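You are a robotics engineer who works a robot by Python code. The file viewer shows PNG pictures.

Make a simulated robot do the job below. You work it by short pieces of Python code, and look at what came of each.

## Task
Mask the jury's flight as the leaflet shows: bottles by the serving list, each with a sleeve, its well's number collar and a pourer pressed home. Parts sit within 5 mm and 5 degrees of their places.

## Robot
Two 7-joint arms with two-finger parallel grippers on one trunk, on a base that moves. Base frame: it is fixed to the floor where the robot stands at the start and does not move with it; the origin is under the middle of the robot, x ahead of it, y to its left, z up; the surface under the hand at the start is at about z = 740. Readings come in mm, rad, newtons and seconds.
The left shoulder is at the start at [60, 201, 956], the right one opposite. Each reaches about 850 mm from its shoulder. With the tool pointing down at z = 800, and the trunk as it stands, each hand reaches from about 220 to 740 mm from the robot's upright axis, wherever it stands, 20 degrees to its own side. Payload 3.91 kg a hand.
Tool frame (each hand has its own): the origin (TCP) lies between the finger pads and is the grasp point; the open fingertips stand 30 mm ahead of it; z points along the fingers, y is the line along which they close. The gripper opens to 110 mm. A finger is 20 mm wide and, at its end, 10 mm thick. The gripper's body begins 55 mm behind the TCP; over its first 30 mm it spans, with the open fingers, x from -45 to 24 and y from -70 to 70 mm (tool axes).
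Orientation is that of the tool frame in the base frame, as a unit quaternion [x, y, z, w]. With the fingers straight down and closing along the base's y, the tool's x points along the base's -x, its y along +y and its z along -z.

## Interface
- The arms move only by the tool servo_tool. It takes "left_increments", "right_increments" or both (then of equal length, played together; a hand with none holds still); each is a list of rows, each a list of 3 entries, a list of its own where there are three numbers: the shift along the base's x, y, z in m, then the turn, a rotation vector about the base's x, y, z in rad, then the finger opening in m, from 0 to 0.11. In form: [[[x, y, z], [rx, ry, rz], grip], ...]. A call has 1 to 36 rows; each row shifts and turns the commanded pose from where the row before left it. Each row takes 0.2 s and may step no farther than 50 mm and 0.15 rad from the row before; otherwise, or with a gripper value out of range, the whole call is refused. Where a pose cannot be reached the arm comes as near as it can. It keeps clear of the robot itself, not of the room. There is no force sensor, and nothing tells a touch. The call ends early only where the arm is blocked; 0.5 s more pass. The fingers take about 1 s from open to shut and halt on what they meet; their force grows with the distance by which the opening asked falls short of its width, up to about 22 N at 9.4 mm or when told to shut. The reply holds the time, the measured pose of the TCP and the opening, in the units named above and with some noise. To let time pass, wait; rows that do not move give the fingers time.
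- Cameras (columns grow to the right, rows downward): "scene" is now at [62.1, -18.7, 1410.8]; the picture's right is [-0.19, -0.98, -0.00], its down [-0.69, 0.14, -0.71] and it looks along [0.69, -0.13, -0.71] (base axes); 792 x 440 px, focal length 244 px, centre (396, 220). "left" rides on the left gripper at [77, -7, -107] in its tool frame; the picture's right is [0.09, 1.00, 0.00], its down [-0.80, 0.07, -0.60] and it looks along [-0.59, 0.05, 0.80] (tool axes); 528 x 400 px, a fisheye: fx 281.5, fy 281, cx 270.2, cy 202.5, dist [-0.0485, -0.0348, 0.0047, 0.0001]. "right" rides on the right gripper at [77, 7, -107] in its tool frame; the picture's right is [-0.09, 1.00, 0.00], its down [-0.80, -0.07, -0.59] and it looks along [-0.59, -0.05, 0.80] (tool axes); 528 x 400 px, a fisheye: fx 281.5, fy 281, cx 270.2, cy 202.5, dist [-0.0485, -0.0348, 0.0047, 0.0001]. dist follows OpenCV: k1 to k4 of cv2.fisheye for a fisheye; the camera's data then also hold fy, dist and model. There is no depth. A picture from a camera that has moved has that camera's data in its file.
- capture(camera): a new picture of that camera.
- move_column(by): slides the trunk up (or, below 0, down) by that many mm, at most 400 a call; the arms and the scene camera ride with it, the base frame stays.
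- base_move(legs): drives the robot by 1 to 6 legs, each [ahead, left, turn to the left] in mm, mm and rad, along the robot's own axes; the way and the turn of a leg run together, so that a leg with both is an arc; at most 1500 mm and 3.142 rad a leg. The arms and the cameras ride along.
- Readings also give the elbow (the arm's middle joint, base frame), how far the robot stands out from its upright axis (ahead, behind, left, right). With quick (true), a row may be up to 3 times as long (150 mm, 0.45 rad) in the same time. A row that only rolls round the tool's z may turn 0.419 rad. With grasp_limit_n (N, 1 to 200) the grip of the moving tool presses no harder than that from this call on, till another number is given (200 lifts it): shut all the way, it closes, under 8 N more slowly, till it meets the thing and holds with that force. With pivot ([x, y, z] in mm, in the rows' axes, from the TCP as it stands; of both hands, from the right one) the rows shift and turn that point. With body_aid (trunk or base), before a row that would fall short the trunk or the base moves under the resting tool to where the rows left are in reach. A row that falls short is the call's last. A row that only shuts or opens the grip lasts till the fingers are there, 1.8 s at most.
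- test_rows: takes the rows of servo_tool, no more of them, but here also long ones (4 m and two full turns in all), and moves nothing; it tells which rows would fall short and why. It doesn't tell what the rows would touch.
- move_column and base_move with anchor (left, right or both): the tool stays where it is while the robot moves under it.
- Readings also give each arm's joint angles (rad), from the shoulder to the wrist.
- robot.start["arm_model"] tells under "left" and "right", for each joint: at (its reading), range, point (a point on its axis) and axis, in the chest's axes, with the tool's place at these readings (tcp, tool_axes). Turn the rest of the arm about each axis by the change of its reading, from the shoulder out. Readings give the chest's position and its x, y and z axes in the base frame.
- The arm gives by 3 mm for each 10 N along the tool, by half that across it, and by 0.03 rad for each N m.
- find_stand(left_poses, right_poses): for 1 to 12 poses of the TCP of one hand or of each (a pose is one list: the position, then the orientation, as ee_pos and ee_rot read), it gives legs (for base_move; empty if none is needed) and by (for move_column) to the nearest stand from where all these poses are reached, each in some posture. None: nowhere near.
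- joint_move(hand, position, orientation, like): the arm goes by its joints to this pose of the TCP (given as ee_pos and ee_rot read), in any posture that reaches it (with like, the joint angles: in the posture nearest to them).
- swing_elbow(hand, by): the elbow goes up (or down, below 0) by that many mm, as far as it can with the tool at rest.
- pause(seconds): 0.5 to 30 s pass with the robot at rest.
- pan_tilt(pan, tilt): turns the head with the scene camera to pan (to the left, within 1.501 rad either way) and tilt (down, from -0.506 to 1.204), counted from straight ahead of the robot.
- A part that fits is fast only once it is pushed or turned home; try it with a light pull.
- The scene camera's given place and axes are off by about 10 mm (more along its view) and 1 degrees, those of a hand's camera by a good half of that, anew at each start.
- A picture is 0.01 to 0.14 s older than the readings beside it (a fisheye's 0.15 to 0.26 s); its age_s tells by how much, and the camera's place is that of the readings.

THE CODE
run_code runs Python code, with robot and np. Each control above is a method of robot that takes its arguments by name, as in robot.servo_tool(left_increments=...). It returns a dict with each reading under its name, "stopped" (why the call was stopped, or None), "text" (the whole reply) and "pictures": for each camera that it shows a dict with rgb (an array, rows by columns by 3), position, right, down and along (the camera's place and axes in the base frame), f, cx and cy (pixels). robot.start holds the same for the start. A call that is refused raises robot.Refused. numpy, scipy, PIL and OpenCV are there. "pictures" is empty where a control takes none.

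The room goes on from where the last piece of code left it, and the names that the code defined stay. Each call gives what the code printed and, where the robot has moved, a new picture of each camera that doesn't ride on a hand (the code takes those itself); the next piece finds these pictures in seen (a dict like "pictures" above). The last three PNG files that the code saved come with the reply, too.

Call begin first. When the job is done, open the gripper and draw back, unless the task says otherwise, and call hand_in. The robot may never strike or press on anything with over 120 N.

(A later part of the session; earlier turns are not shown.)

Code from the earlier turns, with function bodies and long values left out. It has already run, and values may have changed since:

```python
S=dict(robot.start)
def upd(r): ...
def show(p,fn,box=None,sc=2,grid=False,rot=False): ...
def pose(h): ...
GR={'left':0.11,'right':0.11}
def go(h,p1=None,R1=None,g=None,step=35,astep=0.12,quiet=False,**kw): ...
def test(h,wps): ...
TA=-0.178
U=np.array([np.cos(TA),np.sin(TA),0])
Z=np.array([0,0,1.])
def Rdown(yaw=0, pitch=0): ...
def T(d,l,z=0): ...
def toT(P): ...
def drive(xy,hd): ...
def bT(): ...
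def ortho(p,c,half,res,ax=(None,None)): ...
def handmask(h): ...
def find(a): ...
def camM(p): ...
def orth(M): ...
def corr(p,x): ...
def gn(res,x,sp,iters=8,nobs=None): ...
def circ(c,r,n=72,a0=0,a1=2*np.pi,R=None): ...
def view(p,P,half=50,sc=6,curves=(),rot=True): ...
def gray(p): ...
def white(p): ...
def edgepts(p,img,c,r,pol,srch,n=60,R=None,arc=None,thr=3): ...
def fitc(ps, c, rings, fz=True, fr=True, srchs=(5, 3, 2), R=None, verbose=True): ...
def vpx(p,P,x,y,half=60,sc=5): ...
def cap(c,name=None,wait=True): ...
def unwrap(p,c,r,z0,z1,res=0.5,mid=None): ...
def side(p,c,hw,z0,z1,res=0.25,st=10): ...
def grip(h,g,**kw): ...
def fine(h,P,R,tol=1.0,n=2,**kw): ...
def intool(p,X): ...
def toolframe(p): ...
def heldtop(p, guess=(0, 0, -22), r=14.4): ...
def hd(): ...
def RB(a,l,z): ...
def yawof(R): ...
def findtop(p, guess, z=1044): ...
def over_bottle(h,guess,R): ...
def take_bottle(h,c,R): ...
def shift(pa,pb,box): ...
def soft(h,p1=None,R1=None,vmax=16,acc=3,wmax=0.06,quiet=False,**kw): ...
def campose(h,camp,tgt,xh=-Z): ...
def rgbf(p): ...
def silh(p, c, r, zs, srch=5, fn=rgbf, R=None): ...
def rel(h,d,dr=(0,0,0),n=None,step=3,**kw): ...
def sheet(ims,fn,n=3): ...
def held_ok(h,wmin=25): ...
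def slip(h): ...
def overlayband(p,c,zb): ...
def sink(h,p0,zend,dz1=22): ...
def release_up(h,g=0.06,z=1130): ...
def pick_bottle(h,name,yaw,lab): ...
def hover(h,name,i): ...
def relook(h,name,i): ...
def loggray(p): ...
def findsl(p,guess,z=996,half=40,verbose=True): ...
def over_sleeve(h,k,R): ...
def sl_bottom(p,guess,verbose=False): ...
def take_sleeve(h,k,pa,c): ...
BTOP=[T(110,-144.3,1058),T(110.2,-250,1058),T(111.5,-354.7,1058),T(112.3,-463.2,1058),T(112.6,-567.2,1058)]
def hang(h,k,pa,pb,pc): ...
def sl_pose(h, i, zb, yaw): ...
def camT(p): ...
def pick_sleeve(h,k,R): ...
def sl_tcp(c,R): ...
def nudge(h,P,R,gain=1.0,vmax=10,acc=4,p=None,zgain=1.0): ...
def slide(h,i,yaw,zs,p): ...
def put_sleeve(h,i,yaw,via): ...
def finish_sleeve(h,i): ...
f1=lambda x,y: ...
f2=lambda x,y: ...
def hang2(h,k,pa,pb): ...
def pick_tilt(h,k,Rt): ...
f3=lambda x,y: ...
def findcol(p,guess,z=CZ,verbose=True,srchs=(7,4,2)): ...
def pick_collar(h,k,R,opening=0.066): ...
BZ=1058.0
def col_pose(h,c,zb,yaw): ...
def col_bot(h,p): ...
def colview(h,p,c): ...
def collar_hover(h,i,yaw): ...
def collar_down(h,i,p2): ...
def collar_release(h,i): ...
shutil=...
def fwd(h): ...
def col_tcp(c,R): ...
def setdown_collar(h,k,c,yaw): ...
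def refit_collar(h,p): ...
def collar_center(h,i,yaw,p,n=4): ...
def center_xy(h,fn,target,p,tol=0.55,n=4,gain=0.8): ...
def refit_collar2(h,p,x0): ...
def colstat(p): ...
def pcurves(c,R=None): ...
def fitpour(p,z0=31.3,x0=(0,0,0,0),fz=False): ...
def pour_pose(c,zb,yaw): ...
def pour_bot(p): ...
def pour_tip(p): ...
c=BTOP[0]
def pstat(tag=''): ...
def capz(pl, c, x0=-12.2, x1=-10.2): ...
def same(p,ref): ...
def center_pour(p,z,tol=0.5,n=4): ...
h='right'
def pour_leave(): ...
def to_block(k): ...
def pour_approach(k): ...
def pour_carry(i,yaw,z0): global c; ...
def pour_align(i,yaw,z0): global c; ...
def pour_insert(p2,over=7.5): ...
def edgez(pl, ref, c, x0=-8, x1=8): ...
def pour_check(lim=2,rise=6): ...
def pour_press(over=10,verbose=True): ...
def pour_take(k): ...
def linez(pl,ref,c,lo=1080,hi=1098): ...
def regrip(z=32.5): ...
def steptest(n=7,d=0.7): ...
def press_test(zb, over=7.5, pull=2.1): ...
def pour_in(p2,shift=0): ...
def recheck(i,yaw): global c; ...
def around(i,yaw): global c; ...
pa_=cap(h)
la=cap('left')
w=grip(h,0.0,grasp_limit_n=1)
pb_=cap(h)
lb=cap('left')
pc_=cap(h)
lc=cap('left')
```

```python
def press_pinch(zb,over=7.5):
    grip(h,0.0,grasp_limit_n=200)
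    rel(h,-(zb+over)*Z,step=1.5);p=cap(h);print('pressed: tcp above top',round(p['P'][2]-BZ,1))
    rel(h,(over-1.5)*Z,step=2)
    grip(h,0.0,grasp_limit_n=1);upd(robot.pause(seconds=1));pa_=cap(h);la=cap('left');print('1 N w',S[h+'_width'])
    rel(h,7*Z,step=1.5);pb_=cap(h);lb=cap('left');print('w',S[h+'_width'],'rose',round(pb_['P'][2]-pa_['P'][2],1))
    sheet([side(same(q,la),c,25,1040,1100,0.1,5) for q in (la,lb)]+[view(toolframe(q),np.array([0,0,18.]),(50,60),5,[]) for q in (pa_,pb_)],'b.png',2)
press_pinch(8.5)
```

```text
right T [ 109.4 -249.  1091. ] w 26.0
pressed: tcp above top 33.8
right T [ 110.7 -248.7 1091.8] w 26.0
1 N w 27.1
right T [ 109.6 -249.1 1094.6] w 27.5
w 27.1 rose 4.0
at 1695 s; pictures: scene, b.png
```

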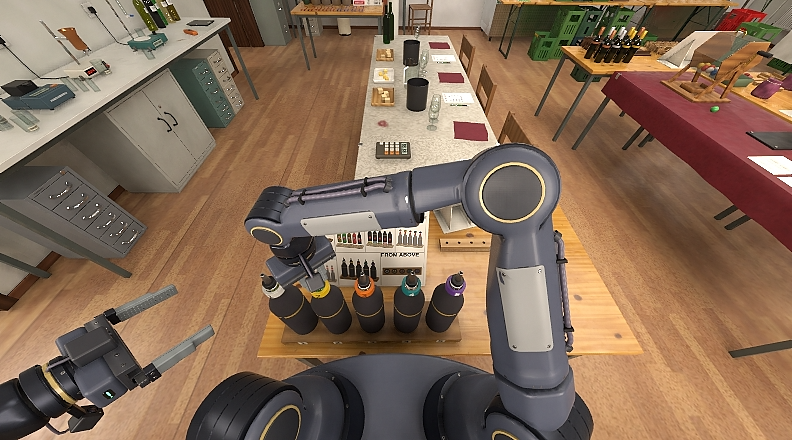

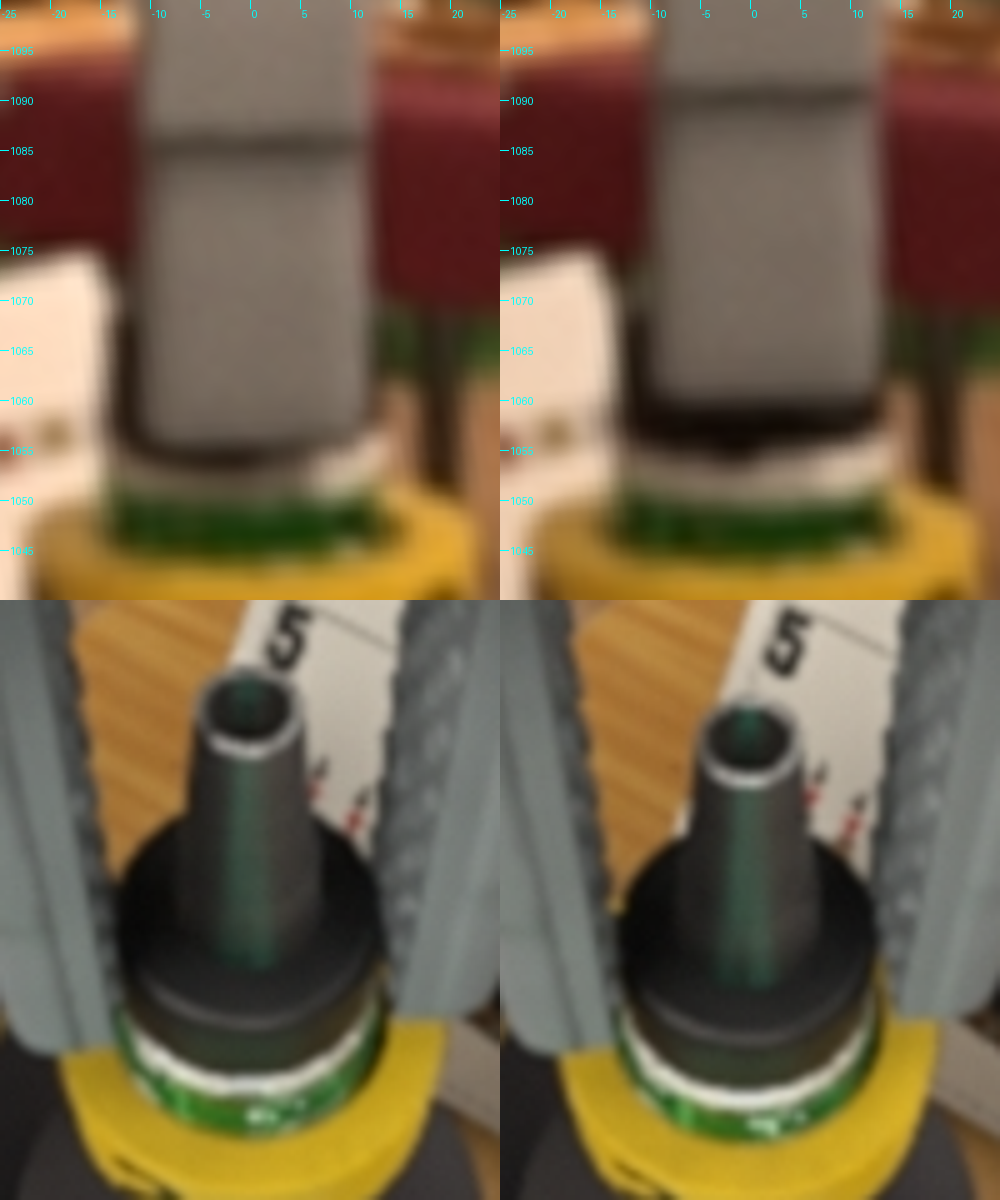

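```python
pour_leave()
yaw=TA+0.95
r=test(h,[(np.r_[BTOP[0][:2],1175],Rdown(yaw,0)),(np.r_[BTOP[0][:2],1078],Rdown(yaw,0))])
if 'every row' in r['text']:
    p2=around(0,yaw);press_pinch(0)
```

```text
every row is in reach
T [ 109.5 -143.1 1058. ] r [13.5 13.5] n 37 med 0.15 inl 0.95
right T [ 110.6 -144.7 1092. ] w 46.3
m [-0.14  1.5  34.49] tilt y,x deg [ 0.6 -0. ] med 0.09 93
right T [ 110.7 -143.4 1090.8] w 46.3
m [ 0.48 -0.3  34.49] tilt y,x deg [ 0.9 -0.1] med 0.07 93
right T [ 109.5 -143.4 1094. ] w 26.8
pressed: tcp above top 35.1
right T [ 109.6 -143.4 1094. ] w 26.8
1 N w 27.5
right T [ 110.  -143.7 1095.4] w 28.2
w 27.8 rose 4.9
at 1715 s; pictures: scene, b.png
```

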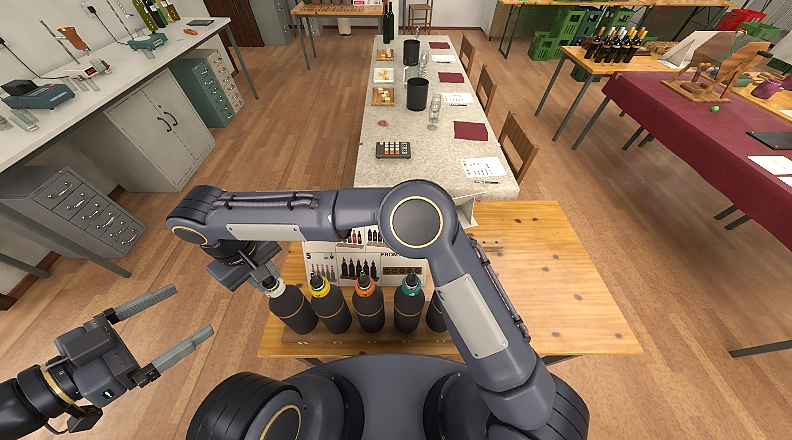

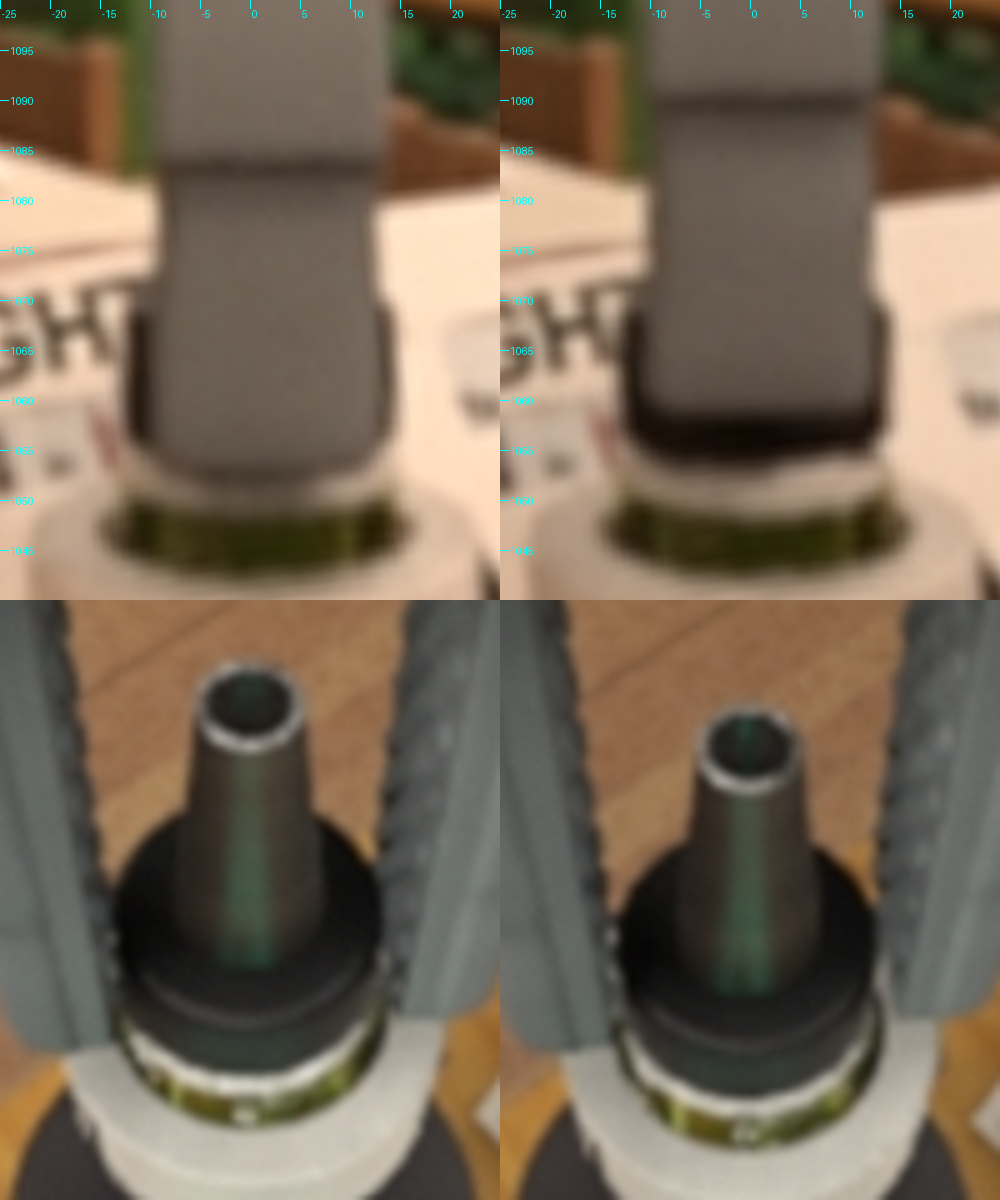

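```python
pour_leave()
p2=around(2,TA+0.55);press_pinch(0,over=6);shutil.copy('b.png','c.png');pour_leave()
p2=around(3,TA+0.5);press_pinch(0,over=6);pour_leave()
```

```text
T [ 111.8 -354.4 1058. ] r [13.5 13.5] n 37 med 0.17 inl 0.97
right T [ 111.6 -354.9 1089.8] w 45.4
m [-0.02  1.04 31.67] tilt y,x deg [ 0.4 -0.2] med 0.07 90
right T [ 111.5 -353.8 1090.3] w 45.4
m [ 0.44 -0.19 31.67] tilt y,x deg [ 0.1 -0.1] med 0.08 87
right T [ 112.8 -354.5 1090. ] w 26.5
pressed: tcp above top 32.1
right T [ 113.1 -354.6 1090. ] w 26.5
1 N w 27.5
right T [ 110.7 -355.4 1095.5] w 28.2
w 27.8 rose 5.2
T [ 112.  -462.2 1058. ] r [13.5 13.5] n 35 med 0.14 inl 0.97
right T [ 110.9 -462.7 1091.9] w 45.7
m [-0.9  -1.64 33.42] tilt y,x deg [0.7 0.2] med 0.11 92
right T [ 111.6 -462.4 1089.6] w 45.7
m [-0.5  -0.89 33.42] tilt y,x deg [1.3 0.2] med 0.09 90
right T [ 112.7 -463.1 1089.6] w 45.7
m [ 0.75 -0.   33.42] tilt y,x deg [0.9 0.3] med 0.08 91
right T [ 112.8 -463.  1089.1] w 26.9
pressed: tcp above top 31.6
right T [ 112.6 -463.  1089.2] w 26.9
1 N w 27.5
right T [ 111.9 -462.7 1095.3] w 27.6
w 27.7 rose 6.7
at 1758 s; pictures: scene, c.png, b.png
```

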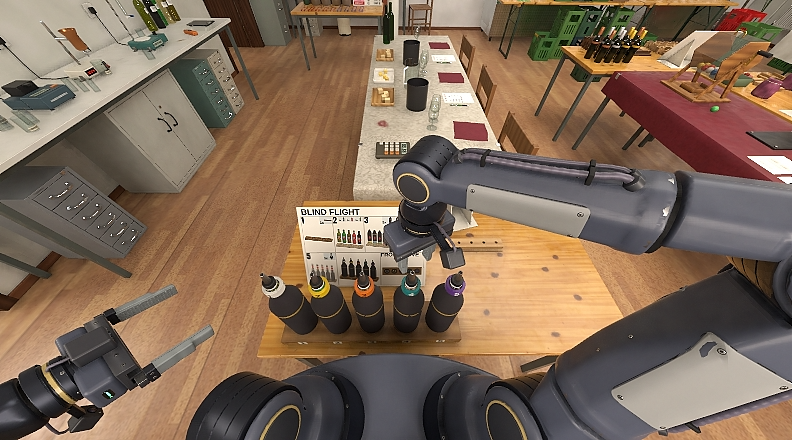

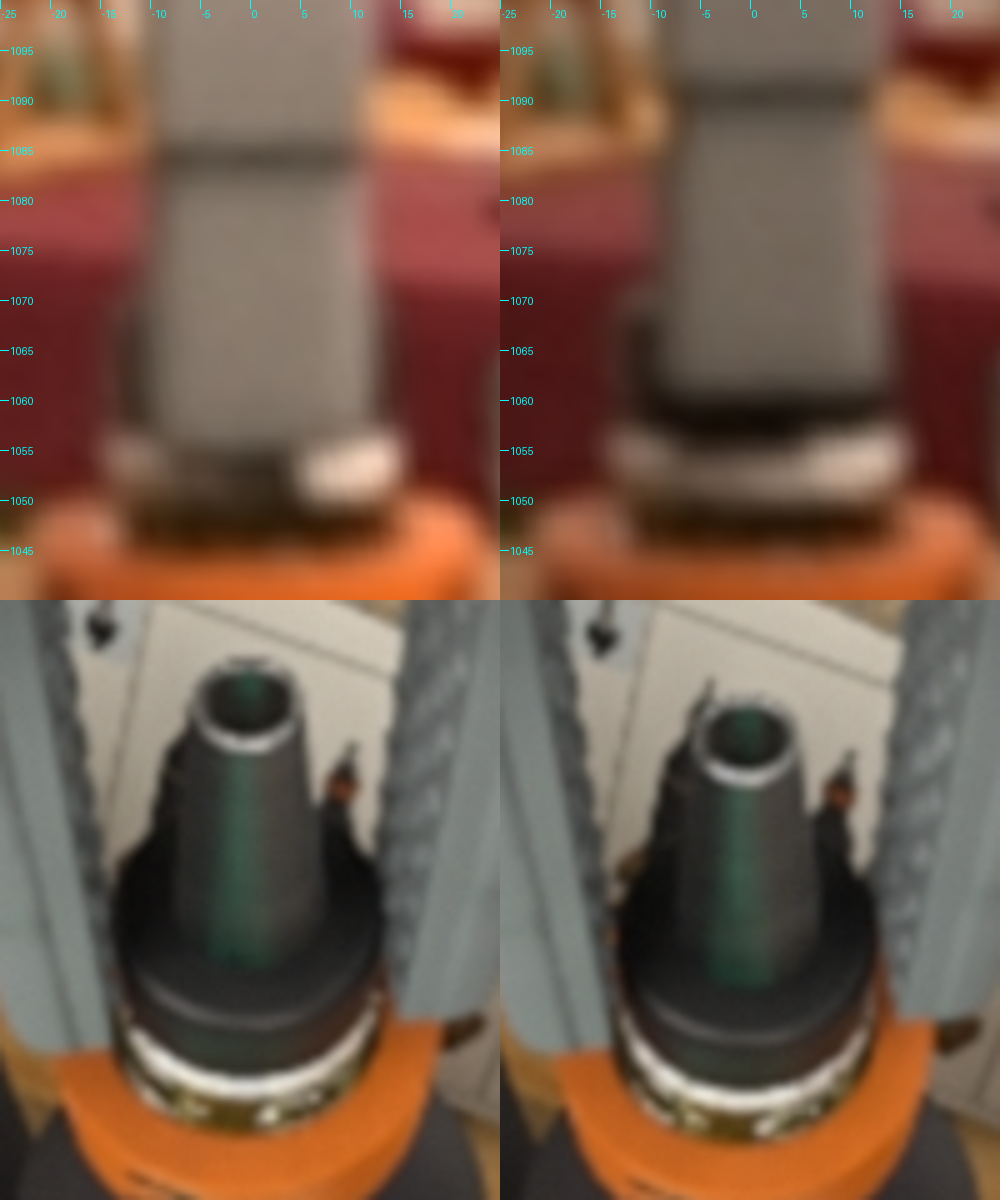

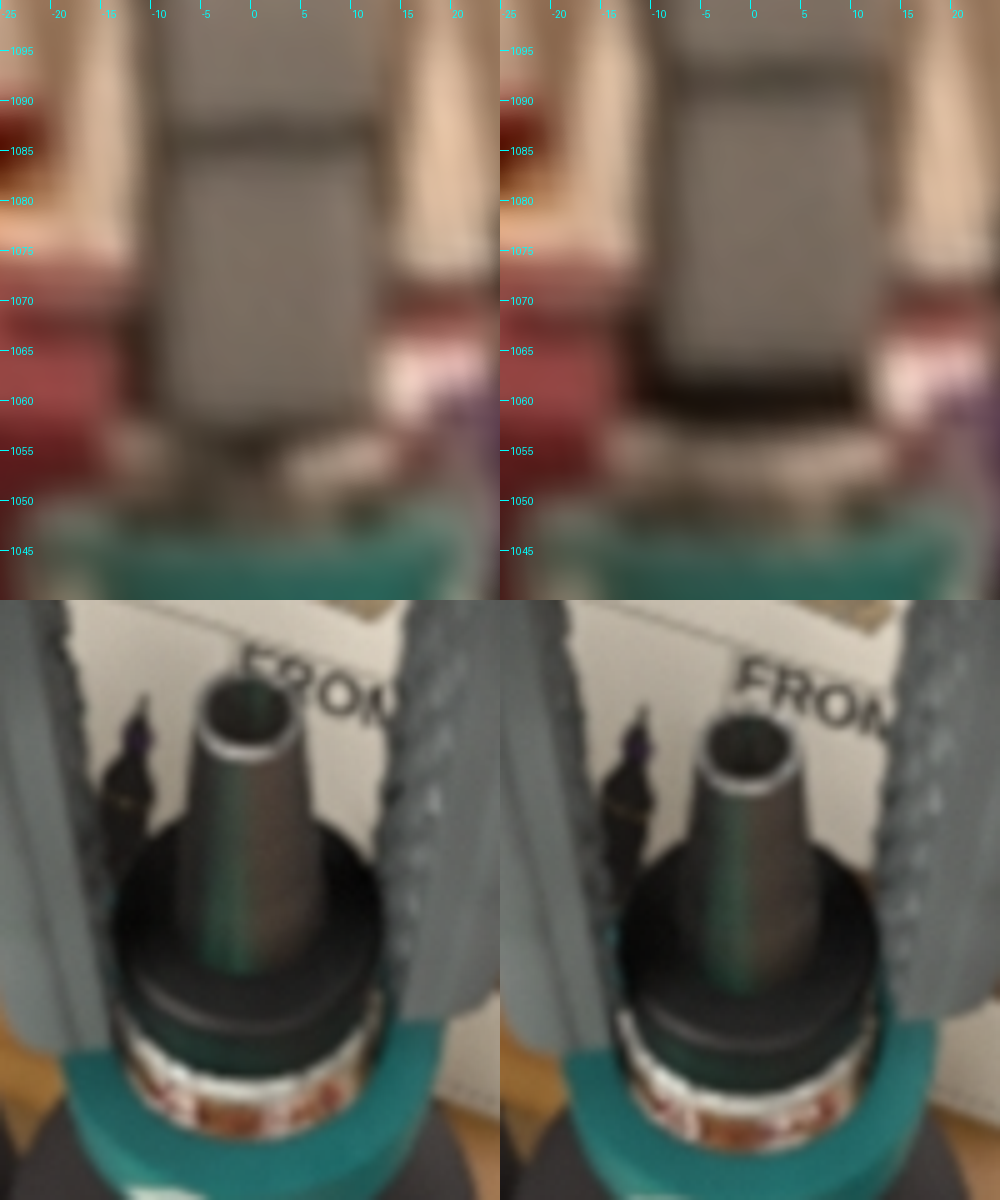

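```python
drive(T(-196,-515,0),hd())
yaw=TA+0.5
r=test(h,[(np.r_[BTOP[4][:2],1175],Rdown(yaw,0)),(np.r_[BTOP[4][:2],1078],Rdown(yaw,0))])
if 'every row' in r['text']:
    p2=around(4,yaw);press_pinch(0,over=6);pour_leave()
```

```text
base [170.5, -155.4, -0.183] T [-196.007 -517.278] t 1759.7
every row is in reach
T [ 113.1 -566.7 1058. ] r [13.5 13.5] n 34 med 0.22 inl 0.97
right T [ 111.2 -567.2 1088.8] w 45.5
m [-0.48 -0.06 31.71] tilt y,x deg [0.6 0.4] med 0.12 92
right T [ 111.2 -566.7 1088.3] w 26.8
pressed: tcp above top 30.1
right T [ 112.9 -566.9 1089.2] w 26.8
1 N w 27.4
right T [ 113.4 -566.7 1095.2] w 28.1
w 27.7 rose 6.9
at 1777 s; pictures: scene, b.png
```

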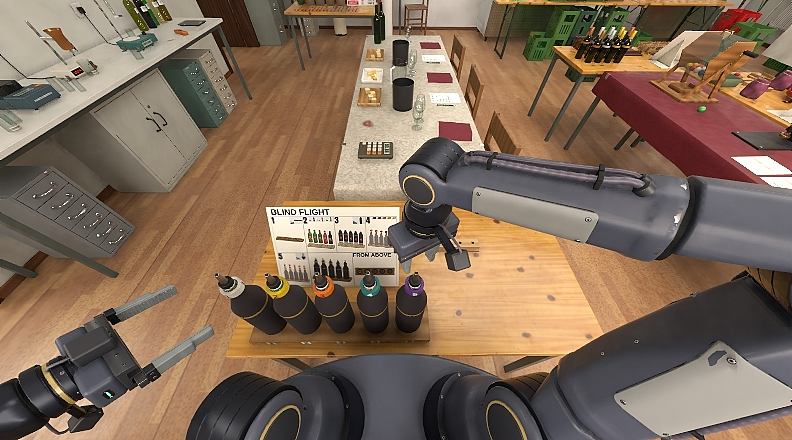

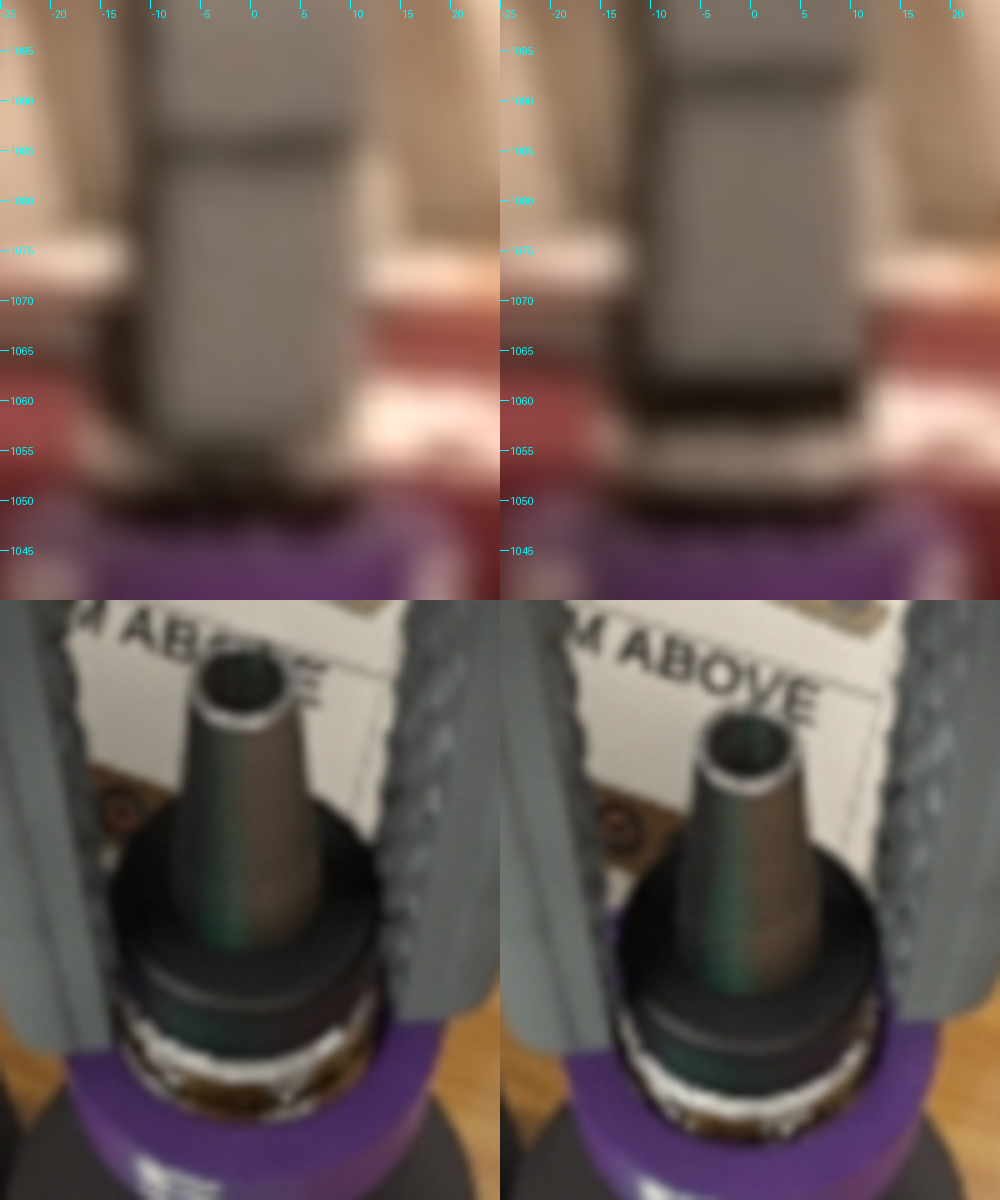

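```python
GR['right']=0.11
P,R=pose('right');go('right',P+[0,0,60],R,step=30,quiet=True)
go('right',RB(300,-400,1280),Rdown(hd(),0.3),step=40,quiet=True)
drive(T(-560,-420,0),hd())
go('left',RB(280,380,1250),Rdown(hd(),0.5),step=35,quiet=True)
FV={}
for hh,lf in (('right',-510),('left',-230)):
    Pv,Rv=campose(hh,T(-130,lf,1050),T(111,lf,1030));print(toT(Pv))
    r=test(hh,[(Pv+[0,0,100]-50*U,Rv),(Pv,Rv)])
    if 'every row' in r['text']:
        go(hh,Pv+[0,0,100]-50*U,Rv,step=30,quiet=True);go(hh,Pv,Rv,step=25,quiet=True);FV[hh]=cap(hh)
if len(FV)==2:
    ims=[side(FV['left' if i<3 else 'right'],BTOP[i],36,1005,1115,0.2,5) for i in range(5)]
    sheet(ims,'a.png',5)
    ims=[side(FV['left' if i<3 else 'right'],BTOP[i],60,735,1120,0.45,20) for i in range(5)]
    sheet(ims,'b.png',5)
```

```text
base [-165.2, 7.7, -0.194] T [-555.281 -416.195] t 1784.1
[  -1.983 -517.    1081.461]
every row is in reach
right at [ 312.  -176.4 1181.1] err [ 0.3 -4.2  0.4] [-0.001  0.001  0.003] w 109.7 t 1790.8
[  -1.983 -223.    1081.461]
every row is in reach
at 1798 s; pictures: scene, a.png, b.png
```

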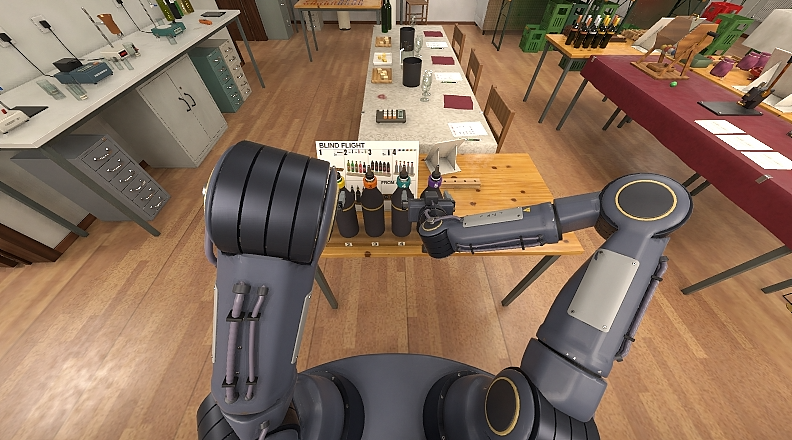

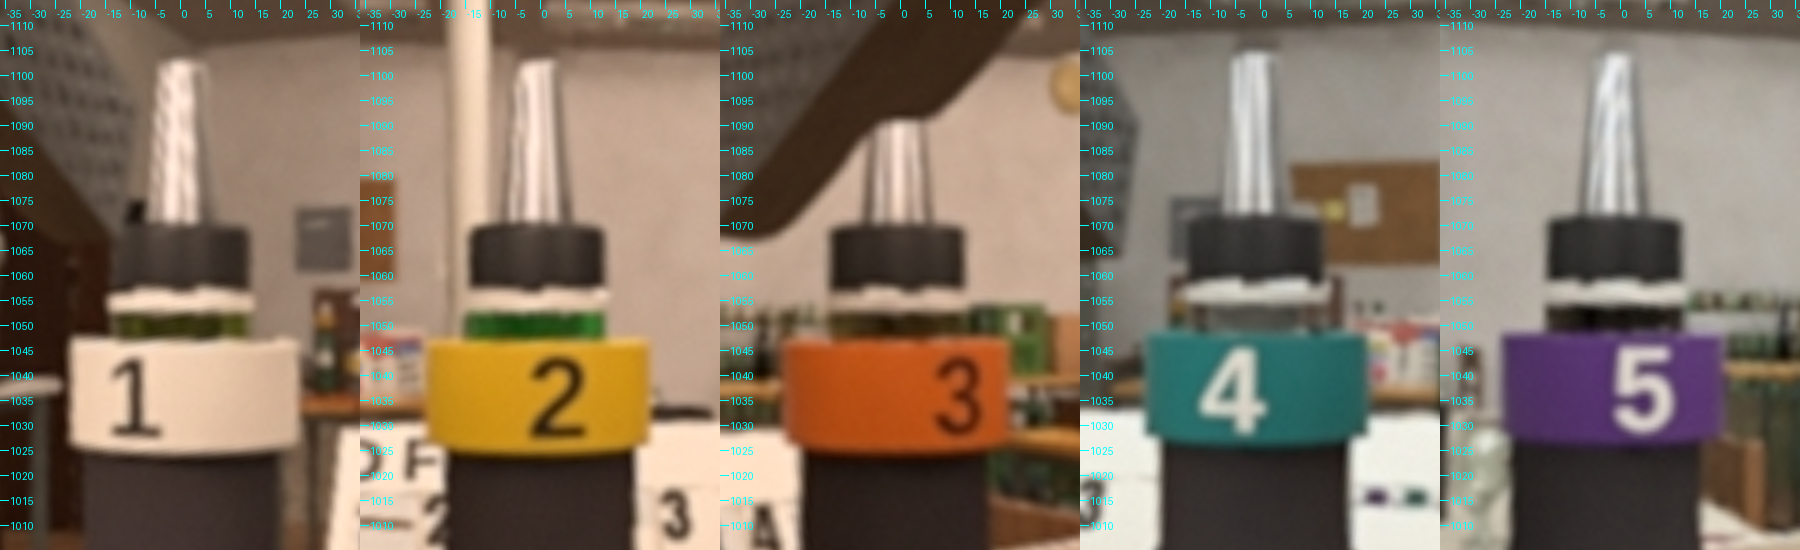

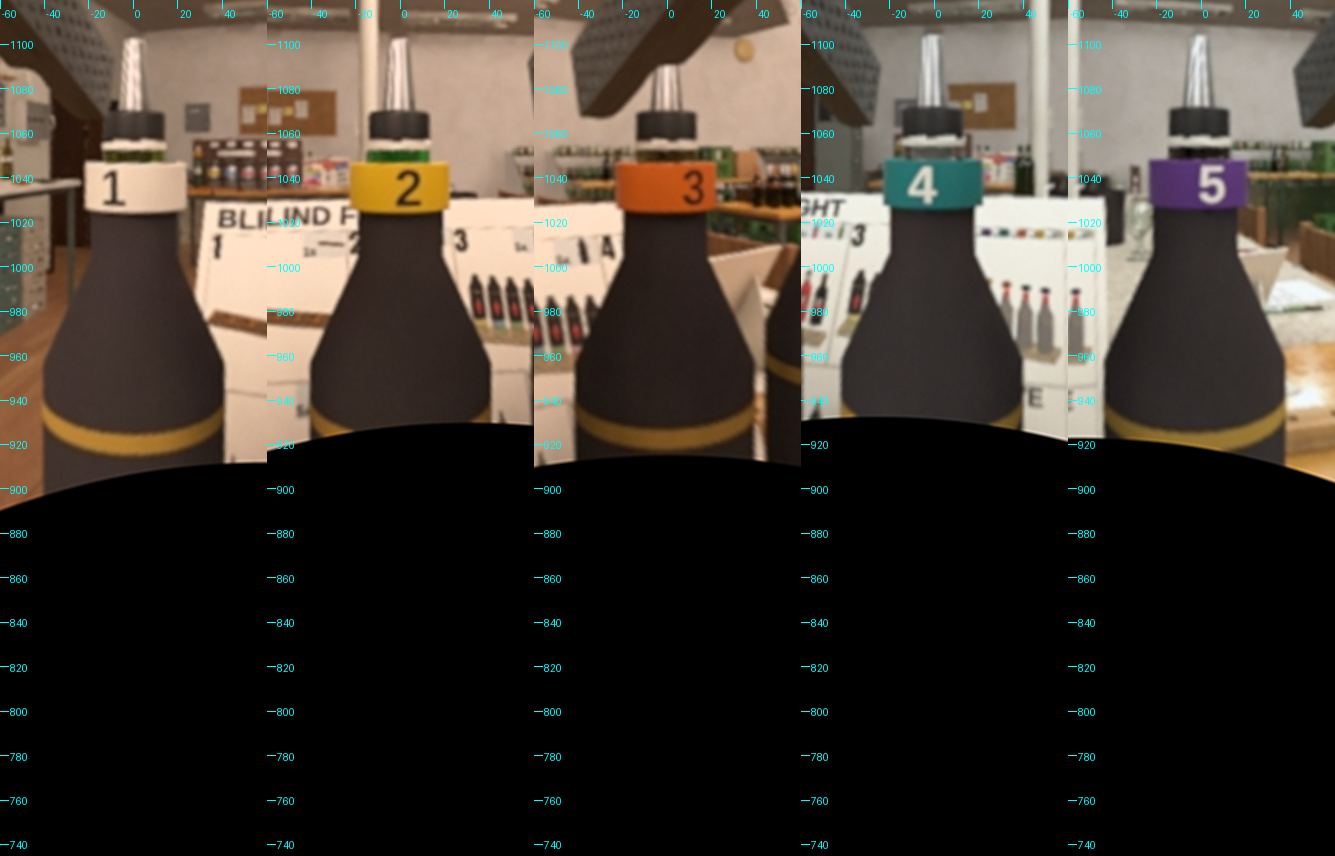

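```python
FL={}
for hh,lf in (('right',-480),('left',-230)):
    Pv,Rv=campose(hh,T(-150,lf,880),T(111,lf,820));print(toT(Pv))
    r=test(hh,[(Pv+[0,0,60]-30*U,Rv),(Pv,Rv)])
    if 'every row' in r['text']:
        P,R=pose(hh);go(hh,P-50*U,R,step=25,quiet=True);go(hh,Pv+[0,0,60]-30*U,Rv,step=25,quiet=True);go(hh,Pv,Rv,step=25,quiet=True);FL[hh]=cap(hh)
        go(hh,Pv+[0,0,60]-50*U,Rv,step=25,quiet=True)
    go(hh,RB(330,380 if hh=='left' else -380,1150),Rdown(hd(),0.6),step=35,quiet=True)
if len(FL)==2:
    sheet([side(FL['left' if i<3 else 'right'],BTOP[i],58,715,860,0.32,10) for i in range(5)],'a.png',5)
ps=cap('scene');show(ps,'b.png',(270,110,560,280),5)
print(toT(pose('left')[0]),toT(pose('right')[0]),S['left_width'],S['right_width'])
```

```text
[ -18.805 -487.     892.874]
every row is in reach
[ -18.805 -223.     892.874]
left hand would fall short: row 2 (row 2: joint 1, 2 at its end (1 is at the shoulder); short by 67.0 mm and 0.0 rad; another posture of the arm reaches the last pose; with body_aid the robot looks for a place from which the rows are in reach)
[-218.729  -41.382 1149.5  ] [-230.269 -800.114 1150.   ] 109.8 109.7
at 1812 s; pictures: scene, b.png
```

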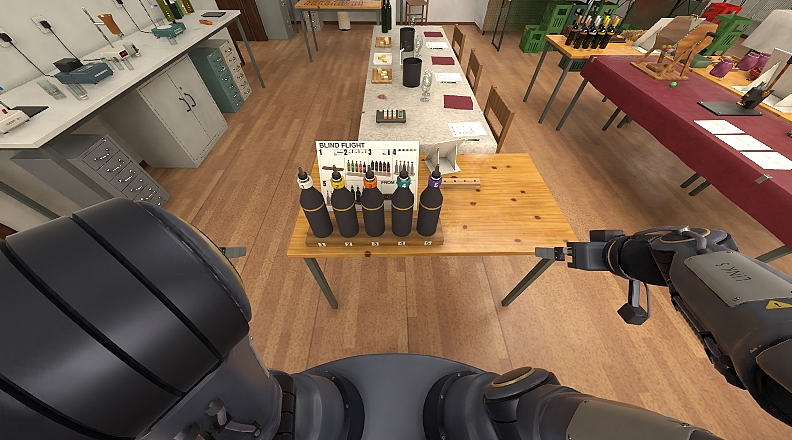

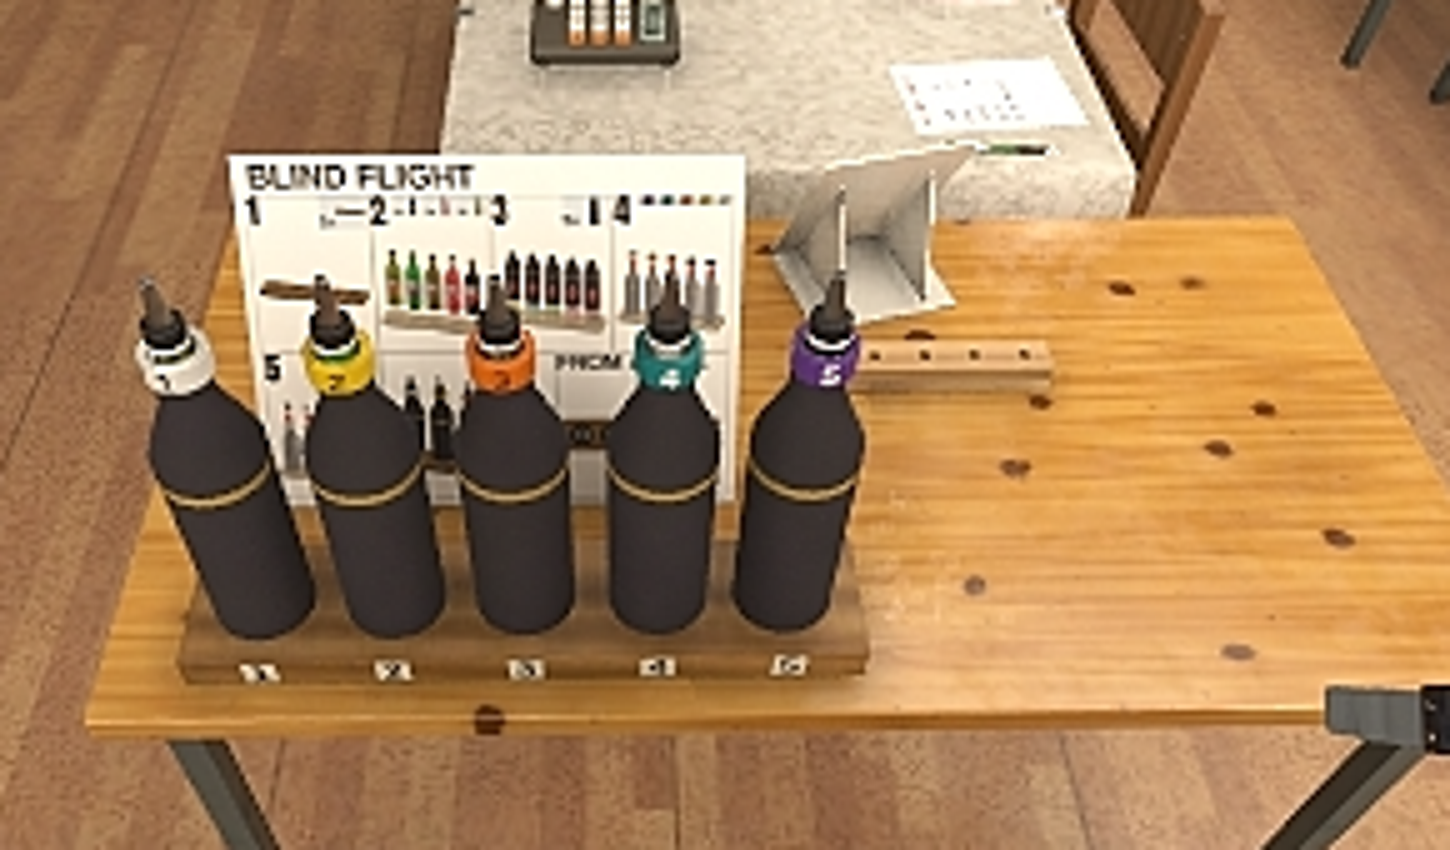

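```python
sheet([side(FL['right'],BTOP[i],58,715,860,0.32,10) for i in range(5)],'a.png',5)
```

```text
at 1812 s; pictures: a.png
```

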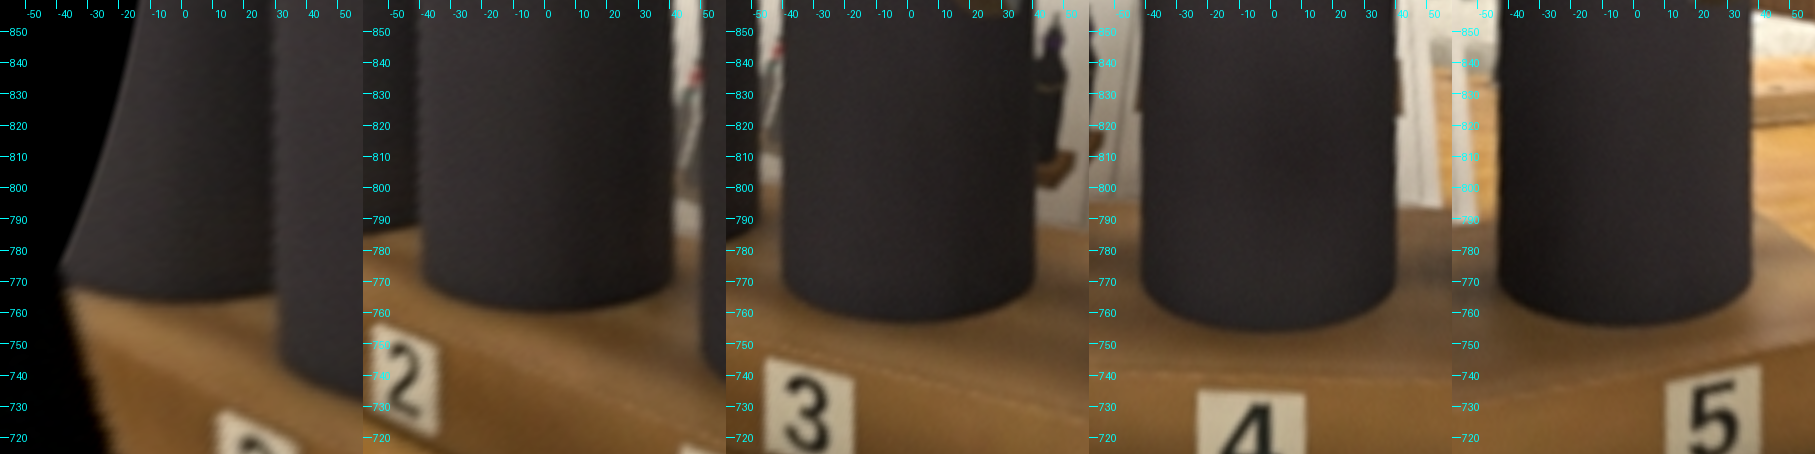

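Request:
hand_in()

```text
Handed in.
```

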